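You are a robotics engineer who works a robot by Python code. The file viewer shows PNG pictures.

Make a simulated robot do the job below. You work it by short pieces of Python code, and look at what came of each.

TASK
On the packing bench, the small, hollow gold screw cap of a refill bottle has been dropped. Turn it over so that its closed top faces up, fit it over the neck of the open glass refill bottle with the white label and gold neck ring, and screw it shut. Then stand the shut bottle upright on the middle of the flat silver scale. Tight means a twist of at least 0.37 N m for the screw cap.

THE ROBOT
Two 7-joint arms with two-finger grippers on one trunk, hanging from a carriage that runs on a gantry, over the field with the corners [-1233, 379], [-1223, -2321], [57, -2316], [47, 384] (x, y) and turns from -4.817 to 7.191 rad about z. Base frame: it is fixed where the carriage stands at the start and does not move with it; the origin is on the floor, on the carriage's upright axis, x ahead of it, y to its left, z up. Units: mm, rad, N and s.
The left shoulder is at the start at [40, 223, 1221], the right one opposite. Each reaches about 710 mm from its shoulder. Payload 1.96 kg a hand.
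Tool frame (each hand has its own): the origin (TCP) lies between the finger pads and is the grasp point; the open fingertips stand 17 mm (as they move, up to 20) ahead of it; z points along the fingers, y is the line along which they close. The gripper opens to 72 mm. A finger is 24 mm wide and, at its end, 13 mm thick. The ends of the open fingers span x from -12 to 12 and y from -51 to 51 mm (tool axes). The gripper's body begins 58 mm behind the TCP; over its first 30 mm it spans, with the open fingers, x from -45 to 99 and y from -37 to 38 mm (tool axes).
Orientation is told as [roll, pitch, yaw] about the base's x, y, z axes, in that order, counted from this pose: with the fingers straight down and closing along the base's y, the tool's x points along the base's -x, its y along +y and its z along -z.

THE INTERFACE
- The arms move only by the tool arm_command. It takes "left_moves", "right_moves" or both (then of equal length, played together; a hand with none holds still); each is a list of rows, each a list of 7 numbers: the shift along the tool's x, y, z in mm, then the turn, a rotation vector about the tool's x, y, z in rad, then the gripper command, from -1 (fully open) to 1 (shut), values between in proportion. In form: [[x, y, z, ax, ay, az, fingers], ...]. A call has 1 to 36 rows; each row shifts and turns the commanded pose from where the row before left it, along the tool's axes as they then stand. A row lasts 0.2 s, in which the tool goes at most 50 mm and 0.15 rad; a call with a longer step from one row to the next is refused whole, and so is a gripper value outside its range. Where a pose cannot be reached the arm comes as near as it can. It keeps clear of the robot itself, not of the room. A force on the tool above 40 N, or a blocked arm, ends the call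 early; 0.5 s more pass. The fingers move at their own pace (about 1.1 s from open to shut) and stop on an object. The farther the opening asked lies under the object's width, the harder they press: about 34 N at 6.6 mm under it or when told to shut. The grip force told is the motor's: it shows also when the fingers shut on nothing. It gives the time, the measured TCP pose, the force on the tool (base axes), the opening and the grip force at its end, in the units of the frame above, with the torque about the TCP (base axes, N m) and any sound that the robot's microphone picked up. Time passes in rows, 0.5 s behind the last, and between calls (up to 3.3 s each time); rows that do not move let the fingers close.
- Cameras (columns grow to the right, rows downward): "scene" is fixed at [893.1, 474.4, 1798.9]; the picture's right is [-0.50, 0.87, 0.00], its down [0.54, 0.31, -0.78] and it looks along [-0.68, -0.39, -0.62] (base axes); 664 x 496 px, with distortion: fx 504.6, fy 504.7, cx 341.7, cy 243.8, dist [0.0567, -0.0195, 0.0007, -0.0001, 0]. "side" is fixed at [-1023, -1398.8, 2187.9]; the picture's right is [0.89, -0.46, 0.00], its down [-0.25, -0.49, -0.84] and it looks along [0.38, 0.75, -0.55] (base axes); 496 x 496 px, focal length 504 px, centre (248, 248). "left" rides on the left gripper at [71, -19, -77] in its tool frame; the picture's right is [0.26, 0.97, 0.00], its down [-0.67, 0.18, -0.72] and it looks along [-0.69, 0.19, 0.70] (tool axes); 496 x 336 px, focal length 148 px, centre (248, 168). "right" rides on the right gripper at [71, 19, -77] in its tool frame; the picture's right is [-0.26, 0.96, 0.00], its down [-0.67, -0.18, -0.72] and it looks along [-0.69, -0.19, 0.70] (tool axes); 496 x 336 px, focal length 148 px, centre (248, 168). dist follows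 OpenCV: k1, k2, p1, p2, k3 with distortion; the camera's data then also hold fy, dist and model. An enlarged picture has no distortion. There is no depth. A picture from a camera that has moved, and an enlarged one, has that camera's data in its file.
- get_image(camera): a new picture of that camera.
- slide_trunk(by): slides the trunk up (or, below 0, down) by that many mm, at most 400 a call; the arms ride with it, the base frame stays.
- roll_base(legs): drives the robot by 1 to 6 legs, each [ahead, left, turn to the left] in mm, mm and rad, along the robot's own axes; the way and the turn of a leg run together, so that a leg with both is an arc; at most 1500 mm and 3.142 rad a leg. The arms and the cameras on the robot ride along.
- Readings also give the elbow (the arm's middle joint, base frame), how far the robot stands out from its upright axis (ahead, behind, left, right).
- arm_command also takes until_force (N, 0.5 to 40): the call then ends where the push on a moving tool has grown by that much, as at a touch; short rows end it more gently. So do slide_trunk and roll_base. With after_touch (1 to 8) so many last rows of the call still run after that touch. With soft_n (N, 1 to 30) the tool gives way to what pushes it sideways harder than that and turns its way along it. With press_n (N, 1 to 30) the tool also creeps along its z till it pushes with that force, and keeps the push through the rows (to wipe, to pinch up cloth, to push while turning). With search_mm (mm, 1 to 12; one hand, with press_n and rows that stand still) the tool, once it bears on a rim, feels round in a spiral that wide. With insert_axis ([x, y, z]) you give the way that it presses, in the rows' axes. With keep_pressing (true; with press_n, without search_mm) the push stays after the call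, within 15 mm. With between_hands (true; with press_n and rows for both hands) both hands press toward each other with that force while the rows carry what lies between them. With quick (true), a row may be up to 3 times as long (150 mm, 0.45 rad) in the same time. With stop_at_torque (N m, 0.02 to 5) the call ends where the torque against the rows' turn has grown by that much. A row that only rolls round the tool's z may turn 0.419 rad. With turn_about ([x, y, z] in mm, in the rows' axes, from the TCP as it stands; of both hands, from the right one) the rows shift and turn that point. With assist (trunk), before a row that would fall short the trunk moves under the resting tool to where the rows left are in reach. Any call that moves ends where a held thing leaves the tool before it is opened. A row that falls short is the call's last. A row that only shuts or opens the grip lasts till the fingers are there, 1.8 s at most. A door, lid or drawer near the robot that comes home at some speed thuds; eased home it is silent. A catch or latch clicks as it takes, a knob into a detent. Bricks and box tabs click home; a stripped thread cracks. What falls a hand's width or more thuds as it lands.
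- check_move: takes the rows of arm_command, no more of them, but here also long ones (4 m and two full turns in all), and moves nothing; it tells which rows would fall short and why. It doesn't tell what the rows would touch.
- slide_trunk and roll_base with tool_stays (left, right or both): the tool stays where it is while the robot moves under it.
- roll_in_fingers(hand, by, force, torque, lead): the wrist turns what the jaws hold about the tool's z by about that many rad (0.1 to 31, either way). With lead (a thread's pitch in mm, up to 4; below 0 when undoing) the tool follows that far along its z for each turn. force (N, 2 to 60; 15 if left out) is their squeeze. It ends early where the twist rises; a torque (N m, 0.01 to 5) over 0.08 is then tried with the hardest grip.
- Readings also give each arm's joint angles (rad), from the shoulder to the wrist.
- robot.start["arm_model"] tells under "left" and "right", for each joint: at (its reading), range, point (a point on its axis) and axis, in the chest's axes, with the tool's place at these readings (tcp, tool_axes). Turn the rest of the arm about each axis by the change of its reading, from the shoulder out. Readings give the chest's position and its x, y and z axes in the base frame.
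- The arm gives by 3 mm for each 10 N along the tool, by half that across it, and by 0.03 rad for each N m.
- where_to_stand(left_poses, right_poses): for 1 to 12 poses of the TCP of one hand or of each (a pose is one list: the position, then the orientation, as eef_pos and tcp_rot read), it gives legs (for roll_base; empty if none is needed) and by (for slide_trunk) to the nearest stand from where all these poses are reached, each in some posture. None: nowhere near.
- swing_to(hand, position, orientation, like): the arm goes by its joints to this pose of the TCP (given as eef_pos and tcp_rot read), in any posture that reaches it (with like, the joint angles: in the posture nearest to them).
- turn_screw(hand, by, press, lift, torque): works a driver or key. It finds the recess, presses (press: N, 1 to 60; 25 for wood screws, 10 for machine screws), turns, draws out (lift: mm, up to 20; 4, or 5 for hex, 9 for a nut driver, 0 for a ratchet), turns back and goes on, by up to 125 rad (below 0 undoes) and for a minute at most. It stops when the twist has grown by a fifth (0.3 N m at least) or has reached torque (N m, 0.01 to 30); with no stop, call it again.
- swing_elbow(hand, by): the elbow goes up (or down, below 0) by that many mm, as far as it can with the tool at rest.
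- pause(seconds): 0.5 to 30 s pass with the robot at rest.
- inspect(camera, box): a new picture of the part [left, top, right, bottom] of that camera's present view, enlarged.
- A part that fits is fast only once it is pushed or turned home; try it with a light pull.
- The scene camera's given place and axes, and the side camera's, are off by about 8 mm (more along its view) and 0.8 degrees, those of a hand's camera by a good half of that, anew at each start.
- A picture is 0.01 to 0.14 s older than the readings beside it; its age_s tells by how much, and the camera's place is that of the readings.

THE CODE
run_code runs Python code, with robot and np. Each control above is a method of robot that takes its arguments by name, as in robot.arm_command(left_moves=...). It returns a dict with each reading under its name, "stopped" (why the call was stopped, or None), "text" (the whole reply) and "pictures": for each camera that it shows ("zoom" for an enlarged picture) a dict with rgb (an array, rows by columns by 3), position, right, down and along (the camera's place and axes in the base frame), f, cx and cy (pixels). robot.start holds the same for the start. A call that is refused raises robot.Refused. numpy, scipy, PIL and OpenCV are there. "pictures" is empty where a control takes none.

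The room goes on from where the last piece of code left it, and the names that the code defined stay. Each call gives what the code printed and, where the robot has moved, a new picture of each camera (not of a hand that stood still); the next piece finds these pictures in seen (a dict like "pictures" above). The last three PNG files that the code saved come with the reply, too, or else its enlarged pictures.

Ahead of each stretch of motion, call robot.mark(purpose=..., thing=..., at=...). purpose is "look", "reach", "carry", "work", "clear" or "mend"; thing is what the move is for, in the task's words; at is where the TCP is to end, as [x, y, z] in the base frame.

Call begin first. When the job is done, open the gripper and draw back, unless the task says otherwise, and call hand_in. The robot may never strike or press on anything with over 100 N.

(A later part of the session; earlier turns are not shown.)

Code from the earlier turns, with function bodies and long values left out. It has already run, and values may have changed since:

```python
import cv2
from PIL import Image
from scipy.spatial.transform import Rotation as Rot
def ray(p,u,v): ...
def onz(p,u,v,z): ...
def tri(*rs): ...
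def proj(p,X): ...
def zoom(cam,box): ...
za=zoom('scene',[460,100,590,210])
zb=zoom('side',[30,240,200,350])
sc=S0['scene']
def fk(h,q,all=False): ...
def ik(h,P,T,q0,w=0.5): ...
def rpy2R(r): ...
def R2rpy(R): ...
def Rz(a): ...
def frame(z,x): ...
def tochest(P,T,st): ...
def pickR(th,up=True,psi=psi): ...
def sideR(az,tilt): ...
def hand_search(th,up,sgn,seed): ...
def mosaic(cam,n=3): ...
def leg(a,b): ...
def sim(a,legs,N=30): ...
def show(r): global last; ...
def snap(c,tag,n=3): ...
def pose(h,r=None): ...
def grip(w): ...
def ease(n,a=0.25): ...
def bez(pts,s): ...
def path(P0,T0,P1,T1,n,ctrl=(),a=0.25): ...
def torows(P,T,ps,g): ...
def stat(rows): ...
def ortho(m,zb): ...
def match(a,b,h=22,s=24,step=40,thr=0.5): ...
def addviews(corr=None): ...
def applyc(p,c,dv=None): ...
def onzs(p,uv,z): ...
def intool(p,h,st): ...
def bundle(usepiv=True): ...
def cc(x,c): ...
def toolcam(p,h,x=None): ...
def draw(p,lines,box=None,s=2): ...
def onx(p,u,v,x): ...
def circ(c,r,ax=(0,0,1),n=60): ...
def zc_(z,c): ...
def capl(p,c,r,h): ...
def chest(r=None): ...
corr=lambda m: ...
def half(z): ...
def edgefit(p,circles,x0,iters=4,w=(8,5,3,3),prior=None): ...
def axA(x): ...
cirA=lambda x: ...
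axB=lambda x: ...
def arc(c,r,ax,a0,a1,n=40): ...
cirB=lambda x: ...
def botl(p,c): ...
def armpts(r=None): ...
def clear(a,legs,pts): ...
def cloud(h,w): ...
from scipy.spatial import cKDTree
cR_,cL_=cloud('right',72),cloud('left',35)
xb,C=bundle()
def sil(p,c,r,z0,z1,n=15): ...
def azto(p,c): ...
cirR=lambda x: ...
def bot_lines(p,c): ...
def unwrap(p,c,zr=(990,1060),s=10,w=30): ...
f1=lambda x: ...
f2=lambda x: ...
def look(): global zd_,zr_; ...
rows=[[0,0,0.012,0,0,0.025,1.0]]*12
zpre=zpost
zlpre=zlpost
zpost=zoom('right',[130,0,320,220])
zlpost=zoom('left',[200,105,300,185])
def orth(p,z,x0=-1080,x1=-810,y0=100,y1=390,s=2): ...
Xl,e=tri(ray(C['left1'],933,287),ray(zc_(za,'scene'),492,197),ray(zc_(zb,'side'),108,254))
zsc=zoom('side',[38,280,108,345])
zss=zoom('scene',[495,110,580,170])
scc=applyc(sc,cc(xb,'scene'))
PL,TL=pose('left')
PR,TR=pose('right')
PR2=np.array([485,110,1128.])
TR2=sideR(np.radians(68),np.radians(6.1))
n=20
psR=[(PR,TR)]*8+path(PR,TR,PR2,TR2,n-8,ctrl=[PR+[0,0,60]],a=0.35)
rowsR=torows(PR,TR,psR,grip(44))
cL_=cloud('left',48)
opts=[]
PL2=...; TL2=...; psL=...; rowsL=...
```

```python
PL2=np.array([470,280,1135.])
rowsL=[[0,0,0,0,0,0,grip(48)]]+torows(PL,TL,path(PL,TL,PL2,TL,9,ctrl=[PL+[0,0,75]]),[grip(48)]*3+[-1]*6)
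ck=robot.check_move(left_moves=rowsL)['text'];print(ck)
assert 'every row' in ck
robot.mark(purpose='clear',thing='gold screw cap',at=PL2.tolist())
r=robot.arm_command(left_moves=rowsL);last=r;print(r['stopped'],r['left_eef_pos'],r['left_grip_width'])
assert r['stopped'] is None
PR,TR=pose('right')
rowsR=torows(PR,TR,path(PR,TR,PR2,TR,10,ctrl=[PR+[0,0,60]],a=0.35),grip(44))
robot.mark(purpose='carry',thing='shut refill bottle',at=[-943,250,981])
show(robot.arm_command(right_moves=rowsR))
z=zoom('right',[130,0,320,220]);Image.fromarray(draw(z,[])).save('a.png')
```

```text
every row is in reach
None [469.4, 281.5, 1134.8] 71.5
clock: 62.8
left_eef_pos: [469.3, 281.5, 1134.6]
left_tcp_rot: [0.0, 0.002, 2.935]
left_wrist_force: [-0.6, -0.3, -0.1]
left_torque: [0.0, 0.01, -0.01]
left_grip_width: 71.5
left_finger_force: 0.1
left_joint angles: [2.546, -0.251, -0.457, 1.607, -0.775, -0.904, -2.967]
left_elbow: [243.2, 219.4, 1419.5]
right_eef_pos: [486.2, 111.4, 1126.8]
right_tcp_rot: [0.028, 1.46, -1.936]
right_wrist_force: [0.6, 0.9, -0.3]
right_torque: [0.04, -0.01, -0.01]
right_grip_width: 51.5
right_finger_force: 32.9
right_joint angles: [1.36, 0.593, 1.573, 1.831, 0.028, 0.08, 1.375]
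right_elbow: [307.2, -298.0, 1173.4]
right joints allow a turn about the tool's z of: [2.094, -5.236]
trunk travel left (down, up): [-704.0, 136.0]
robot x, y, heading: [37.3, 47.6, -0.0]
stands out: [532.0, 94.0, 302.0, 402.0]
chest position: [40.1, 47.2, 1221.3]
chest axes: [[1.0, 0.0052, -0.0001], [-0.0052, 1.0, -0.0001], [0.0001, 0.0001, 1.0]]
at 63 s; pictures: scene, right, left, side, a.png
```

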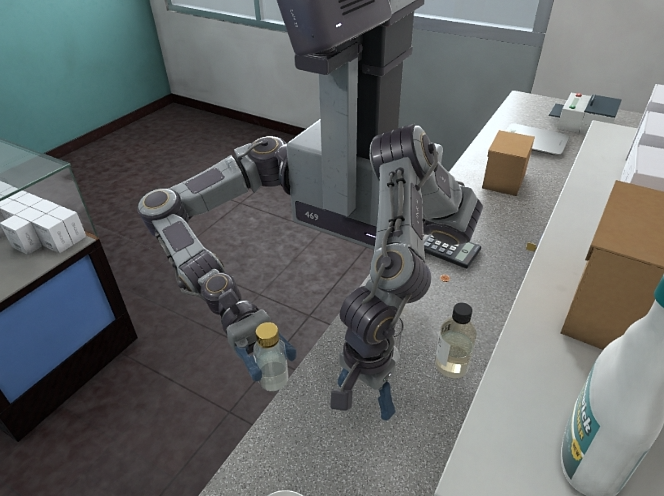

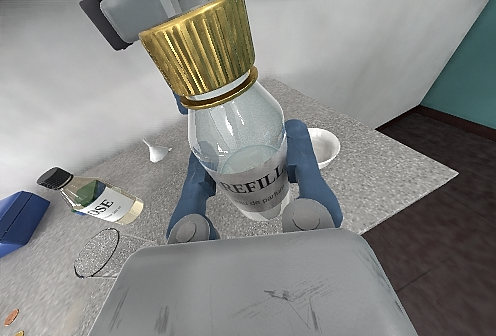

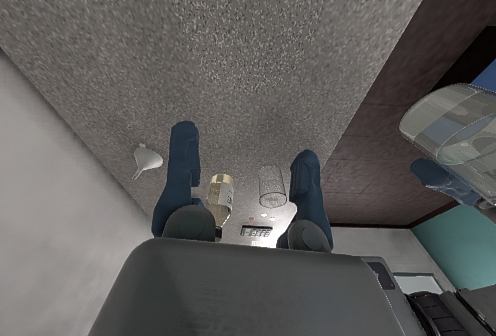

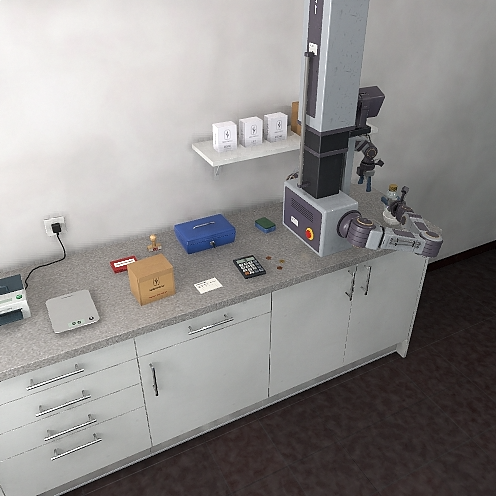

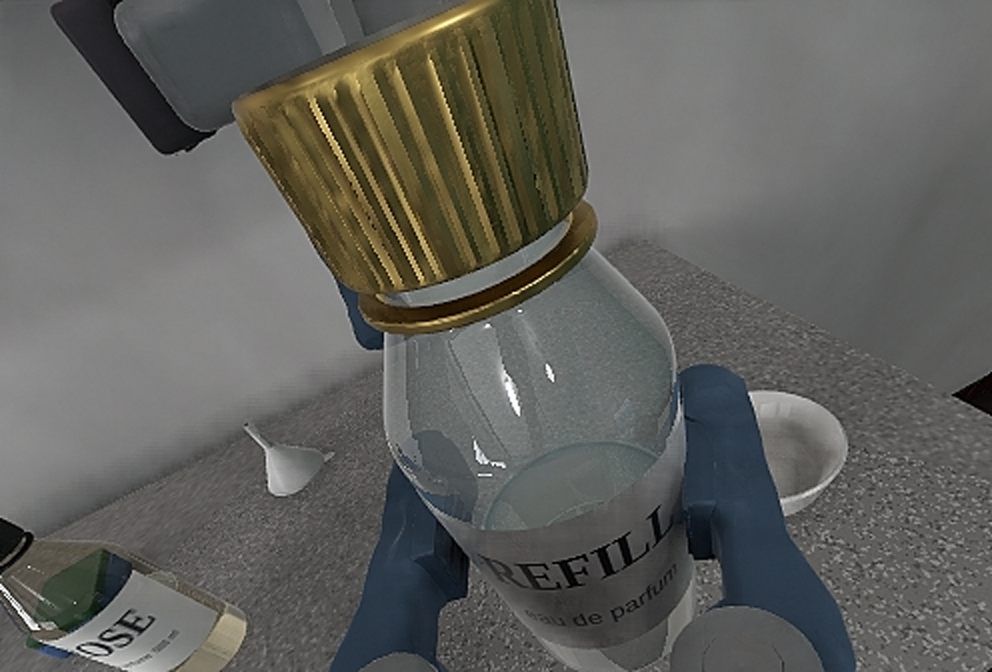

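```python
cp,cRm=chest();a=(cp[0],cp[1],np.arctan2(cRm[1,0],cRm[0,0]));bl=cRm.T@(pose('right')[0]-cp)
hd=0.9;e2=np.array([-943,250])-(Rz(hd)@bl)[:2];end=(e2[0],e2[1],hd)
print(end,clear(a,[leg(a,end)],armpts()))
mid=(-620,-50,0.1);legs=[leg(a,mid),leg(mid,end)];c_=clear(a,legs,armpts());print(c_,np.array(legs))
if c_[0]>55:
    robot.mark(purpose='carry',thing='shut refill bottle',at=[-943,250,981])
    show(robot.roll_base(legs=legs))
```

```text
(np.float64(-1172.0337083929717), np.float64(-138.18231578120634), 0.9) (-55, array([-249.882,  103.343,    0.214]), array([379.804, 252.277, 129.247]))
(75, array([40.1  , 47.2  ,  0.005]), array([379.804, 252.277, 129.247])) [[-664.546  -62.384    0.095]
 [-541.045  192.361    0.8  ]]
clock: 69.5
left_eef_pos: [-1078.2, 349.5, 1134.1]
left_tcp_rot: [0.001, 0.001, -2.47]
left_wrist_force: [0.2, 0.2, -0.8]
left_torque: [0.02, 0.01, -0.03]
left_grip_width: 71.5
left_finger_force: 0.0
left_joint angles: [2.546, -0.251, -0.457, 1.607, -0.775, -0.904, -2.967]
left_elbow: [-1174.4, 135.8, 1420.1]
right_eef_pos: [-937.5, 254.8, 1127.5]
right_tcp_rot: [0.024, 1.461, -1.061]
right_wrist_force: [0.5, -0.5, -1.8]
right_torque: [-0.03, -0.01, -0.02]
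right_grip_width: 51.5
right_finger_force: 32.9
right_joint angles: [1.36, 0.595, 1.573, 1.831, 0.028, 0.079, 1.375]
right_elbow: [-732.6, -146.2, 1172.1]
trunk travel left (down, up): [-704.0, 136.0]
robot x, y, heading: [-1170.2, -128.8, 0.883]
stands out: [532.0, 94.0, 302.0, 402.0]
chest position: [-1172.5, -130.5, 1220.7]
chest axes: [[0.6341, 0.7733, 0.0], [-0.7733, 0.6341, 0.0001], [0.0001, 0.0, 1.0]]
at 70 s; pictures: scene, right, left, side
```

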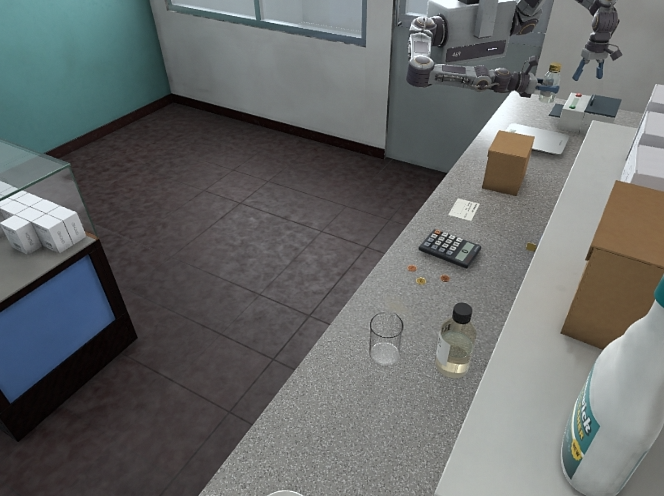

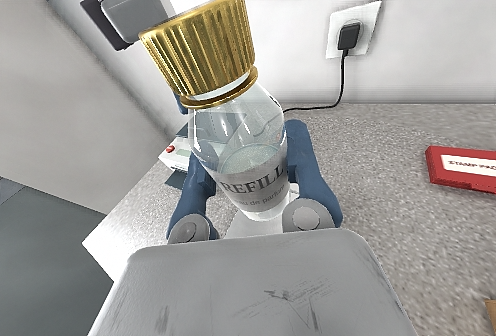

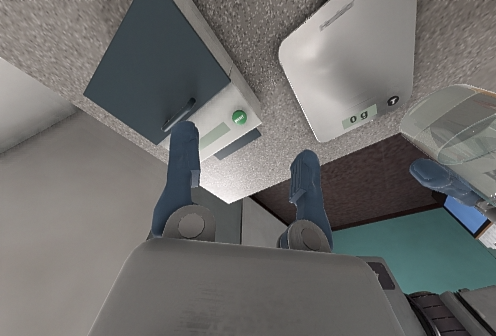

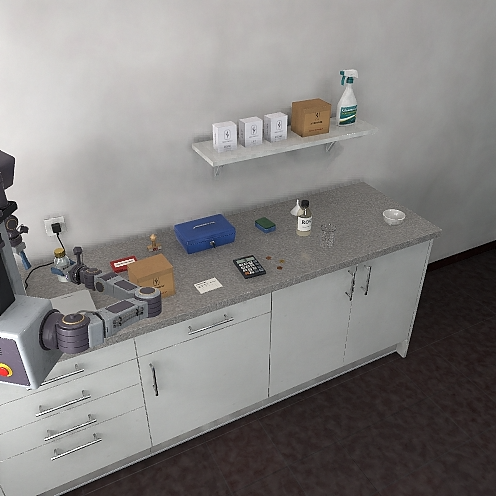

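```python
PR,TR=pose('right');az=np.arctan2(TR[1,2],TR[0,2]);TF=sideR(az,np.radians(6.1));PF=np.array([-943.3,249.,991.])
rowsR=torows(PR,TR,path(PR,TR,PF,TF,9,a=0.35),grip(44))
ck=robot.check_move(right_moves=rowsR+torows(PF,TF,[(PF-[0,0,14],TF)],grip(44)))['text'];print(ck);assert 'every row' in ck
robot.mark(purpose='carry',thing='shut refill bottle',at=[-943.3,249,981.5])
r=robot.arm_command(right_moves=rowsR);last=r;print(r['stopped'],r['right_eef_pos'],r['right_wrist_force']);assert r['stopped'] is None
rowsR=torows(PF,TF,[(PF-[0,0,1.8*(i+1)],TF) for i in range(8)],grip(44))
show(robot.arm_command(right_moves=rowsR,until_force=3.5))
z=zoom('left',[260,0,460,150]);z2_=zoom('scene',[495,90,585,170])
Image.fromarray(draw(z,[])).save('a.png');Image.fromarray(z2_['rgb']).save('b.png')
```

```text
every row is in reach
None [-944.1, 247.7, 990.3] [0.7, 0.1, -1.5]
clock: 73.9
left_eef_pos: [-1078.5, 349.3, 1134.0]
left_tcp_rot: [0.001, -0.001, -2.47]
left_wrist_force: [0.8, -0.1, 0.5]
left_torque: [0.0, 0.01, 0.01]
left_grip_width: 71.5
left_finger_force: 0.1
left_joint angles: [2.546, -0.251, -0.457, 1.607, -0.775, -0.904, -2.967]
left_elbow: [-1175.7, 133.7, 1418.1]
right_eef_pos: [-944.7, 248.3, 982.7]
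right_tcp_rot: [0.024, 1.464, -1.06]
right_wrist_force: [0.4, -0.6, 1.3]
right_torque: [0.0, -0.01, 0.02]
right_grip_width: 51.5
right_finger_force: 32.3
right_joint angles: [1.066, 0.485, 1.401, 1.562, -0.262, -0.089, 1.115]
right_elbow: [-767.5, -134.1, 1097.9]
right joints allow a turn about the tool's z of: [2.443, -5.061]
trunk travel left (down, up): [-704.0, 136.0]
robot x, y, heading: [-1170.5, -129.0, 0.884]
stands out: [532.0, 94.0, 302.0, 386.0]
chest position: [-1172.7, -130.7, 1220.6]
chest axes: [[0.6339, 0.7734, 0.0], [-0.7734, 0.6339, 0.0], [0.0, 0.0, 1.0]]
stopped in row 8 (right hand): the force on the tool changed by as much as was asked; the commanded pose now lies on the row's line, as far along as the tool got
at 74 s; pictures: scene, right, side, a.png, b.png
```

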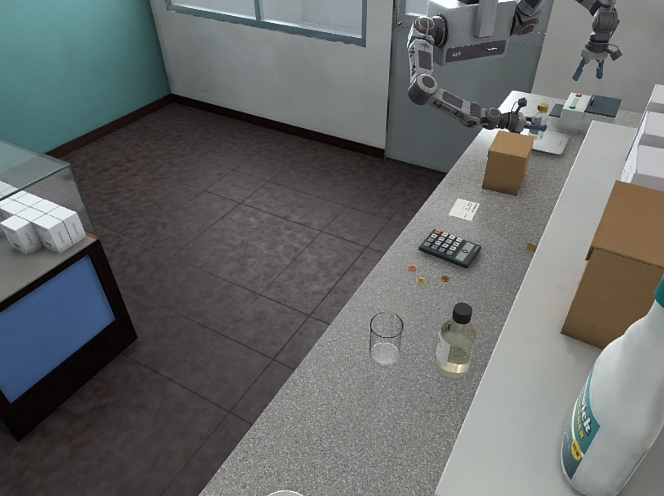

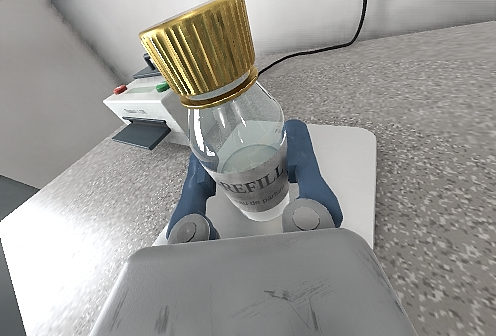

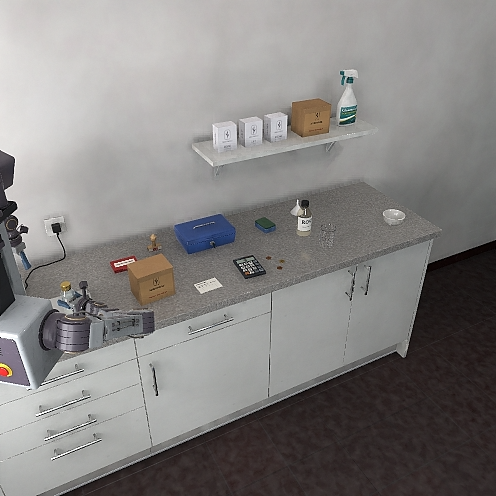

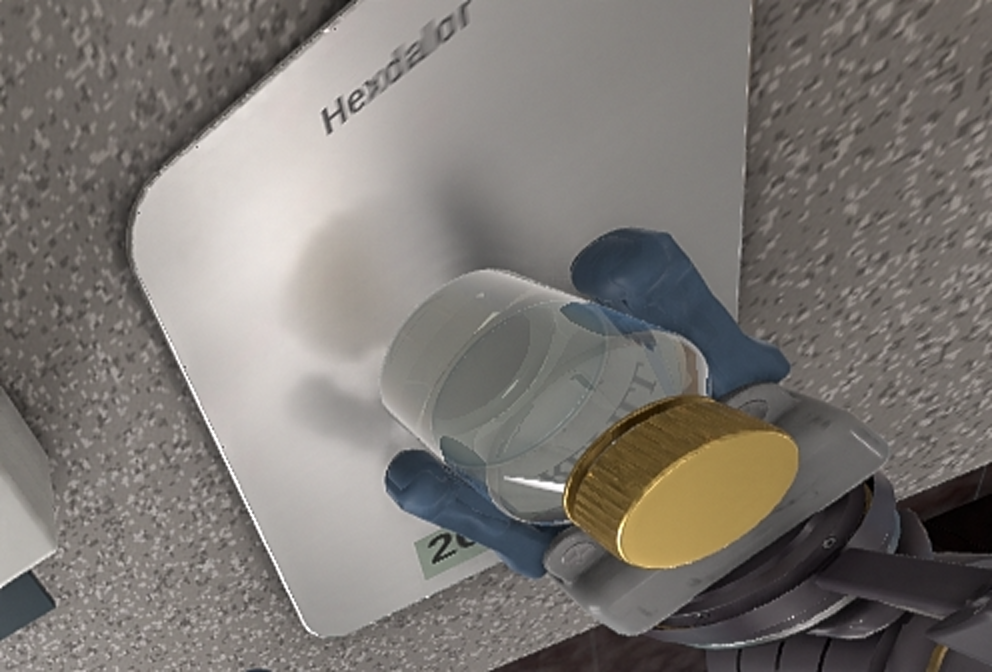

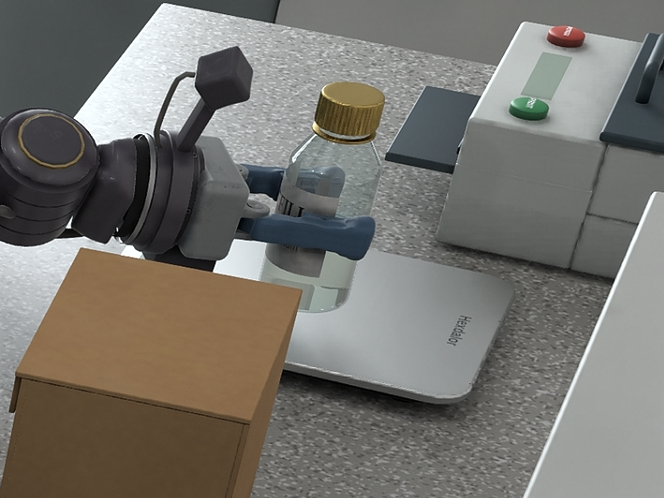

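```python
PR,TR=pose('right');PE=PR-TR[:,2]*130+[0,0,55]
rowsR=[[0,0,0,0,0,0,-1]]+torows(PR,TR,path(PR,TR,PE,TR,8,ctrl=[PR-TR[:,2]*75+[0,0,10]],a=0.35),-1)
ck=robot.check_move(right_moves=rowsR)['text'];print(ck);assert 'every row' in ck
robot.mark(purpose='clear',thing='shut refill bottle',at=PE.tolist())
show(robot.arm_command(right_moves=rowsR))
z=zoom('left',[260,0,460,150]);z2_=zoom('scene',[495,90,585,170])
Image.fromarray(draw(z,[(proj(zc_(z,'left'),circ([-943.3,247.5,927.5],25)),(255,0,0))])).save('a.png');Image.fromarray(z2_['rgb']).save('b.png')
```

```text
every row is in reach
clock: 76.8
left_eef_pos: [-1078.6, 349.3, 1134.1]
left_tcp_rot: [0.001, 0.001, -2.47]
left_wrist_force: [-0.9, -0.1, 0.5]
left_torque: [0.02, 0.02, -0.02]
left_grip_width: 71.5
left_finger_force: 0.1
left_joint angles: [2.546, -0.251, -0.457, 1.607, -0.775, -0.904, -2.967]
left_elbow: [-1176.2, 134.6, 1420.8]
right_eef_pos: [-883.8, 133.1, 1050.3]
right_tcp_rot: [0.024, 1.461, -1.059]
right_wrist_force: [-0.4, -0.1, -0.9]
right_torque: [0.05, -0.01, 0.01]
right_grip_width: 71.4
right_finger_force: 0.0
right_joint angles: [1.22, 1.037, 1.356, 2.077, -0.206, -0.129, 1.145]
right_elbow: [-720.8, -263.7, 1162.1]
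right joints allow a turn about the tool's z of: [1.92, -4.189]
trunk travel left (down, up): [-704.0, 136.0]
robot x, y, heading: [-1170.5, -129.0, 0.884]
stands out: [532.0, 94.0, 302.0, 498.0]
chest position: [-1172.7, -130.7, 1220.7]
chest axes: [[0.6339, 0.7734, 0.0], [-0.7734, 0.6339, 0.0], [0.0, 0.0, 1.0]]
at 77 s; pictures: scene, right, side, a.png, b.png
```

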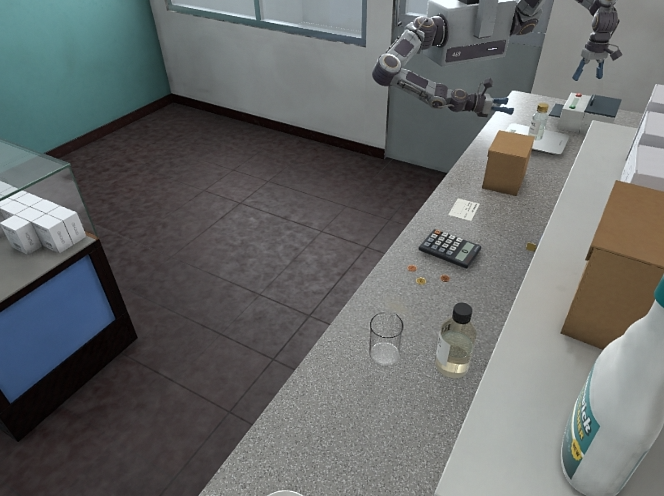

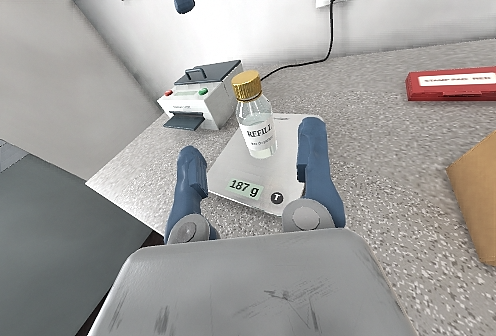

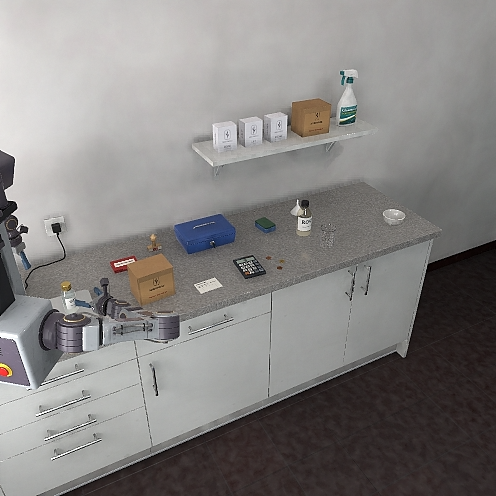

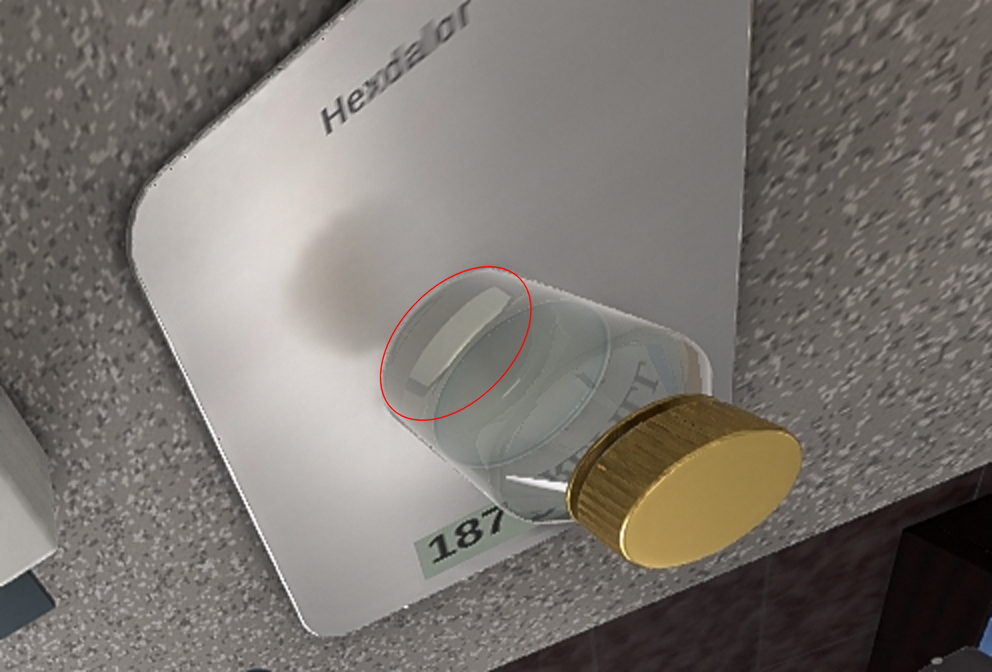

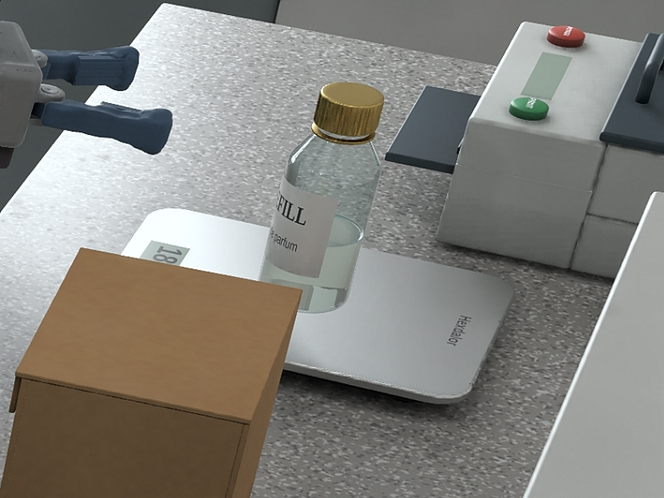

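Request:
hand_in()

```text
Handed in.
```

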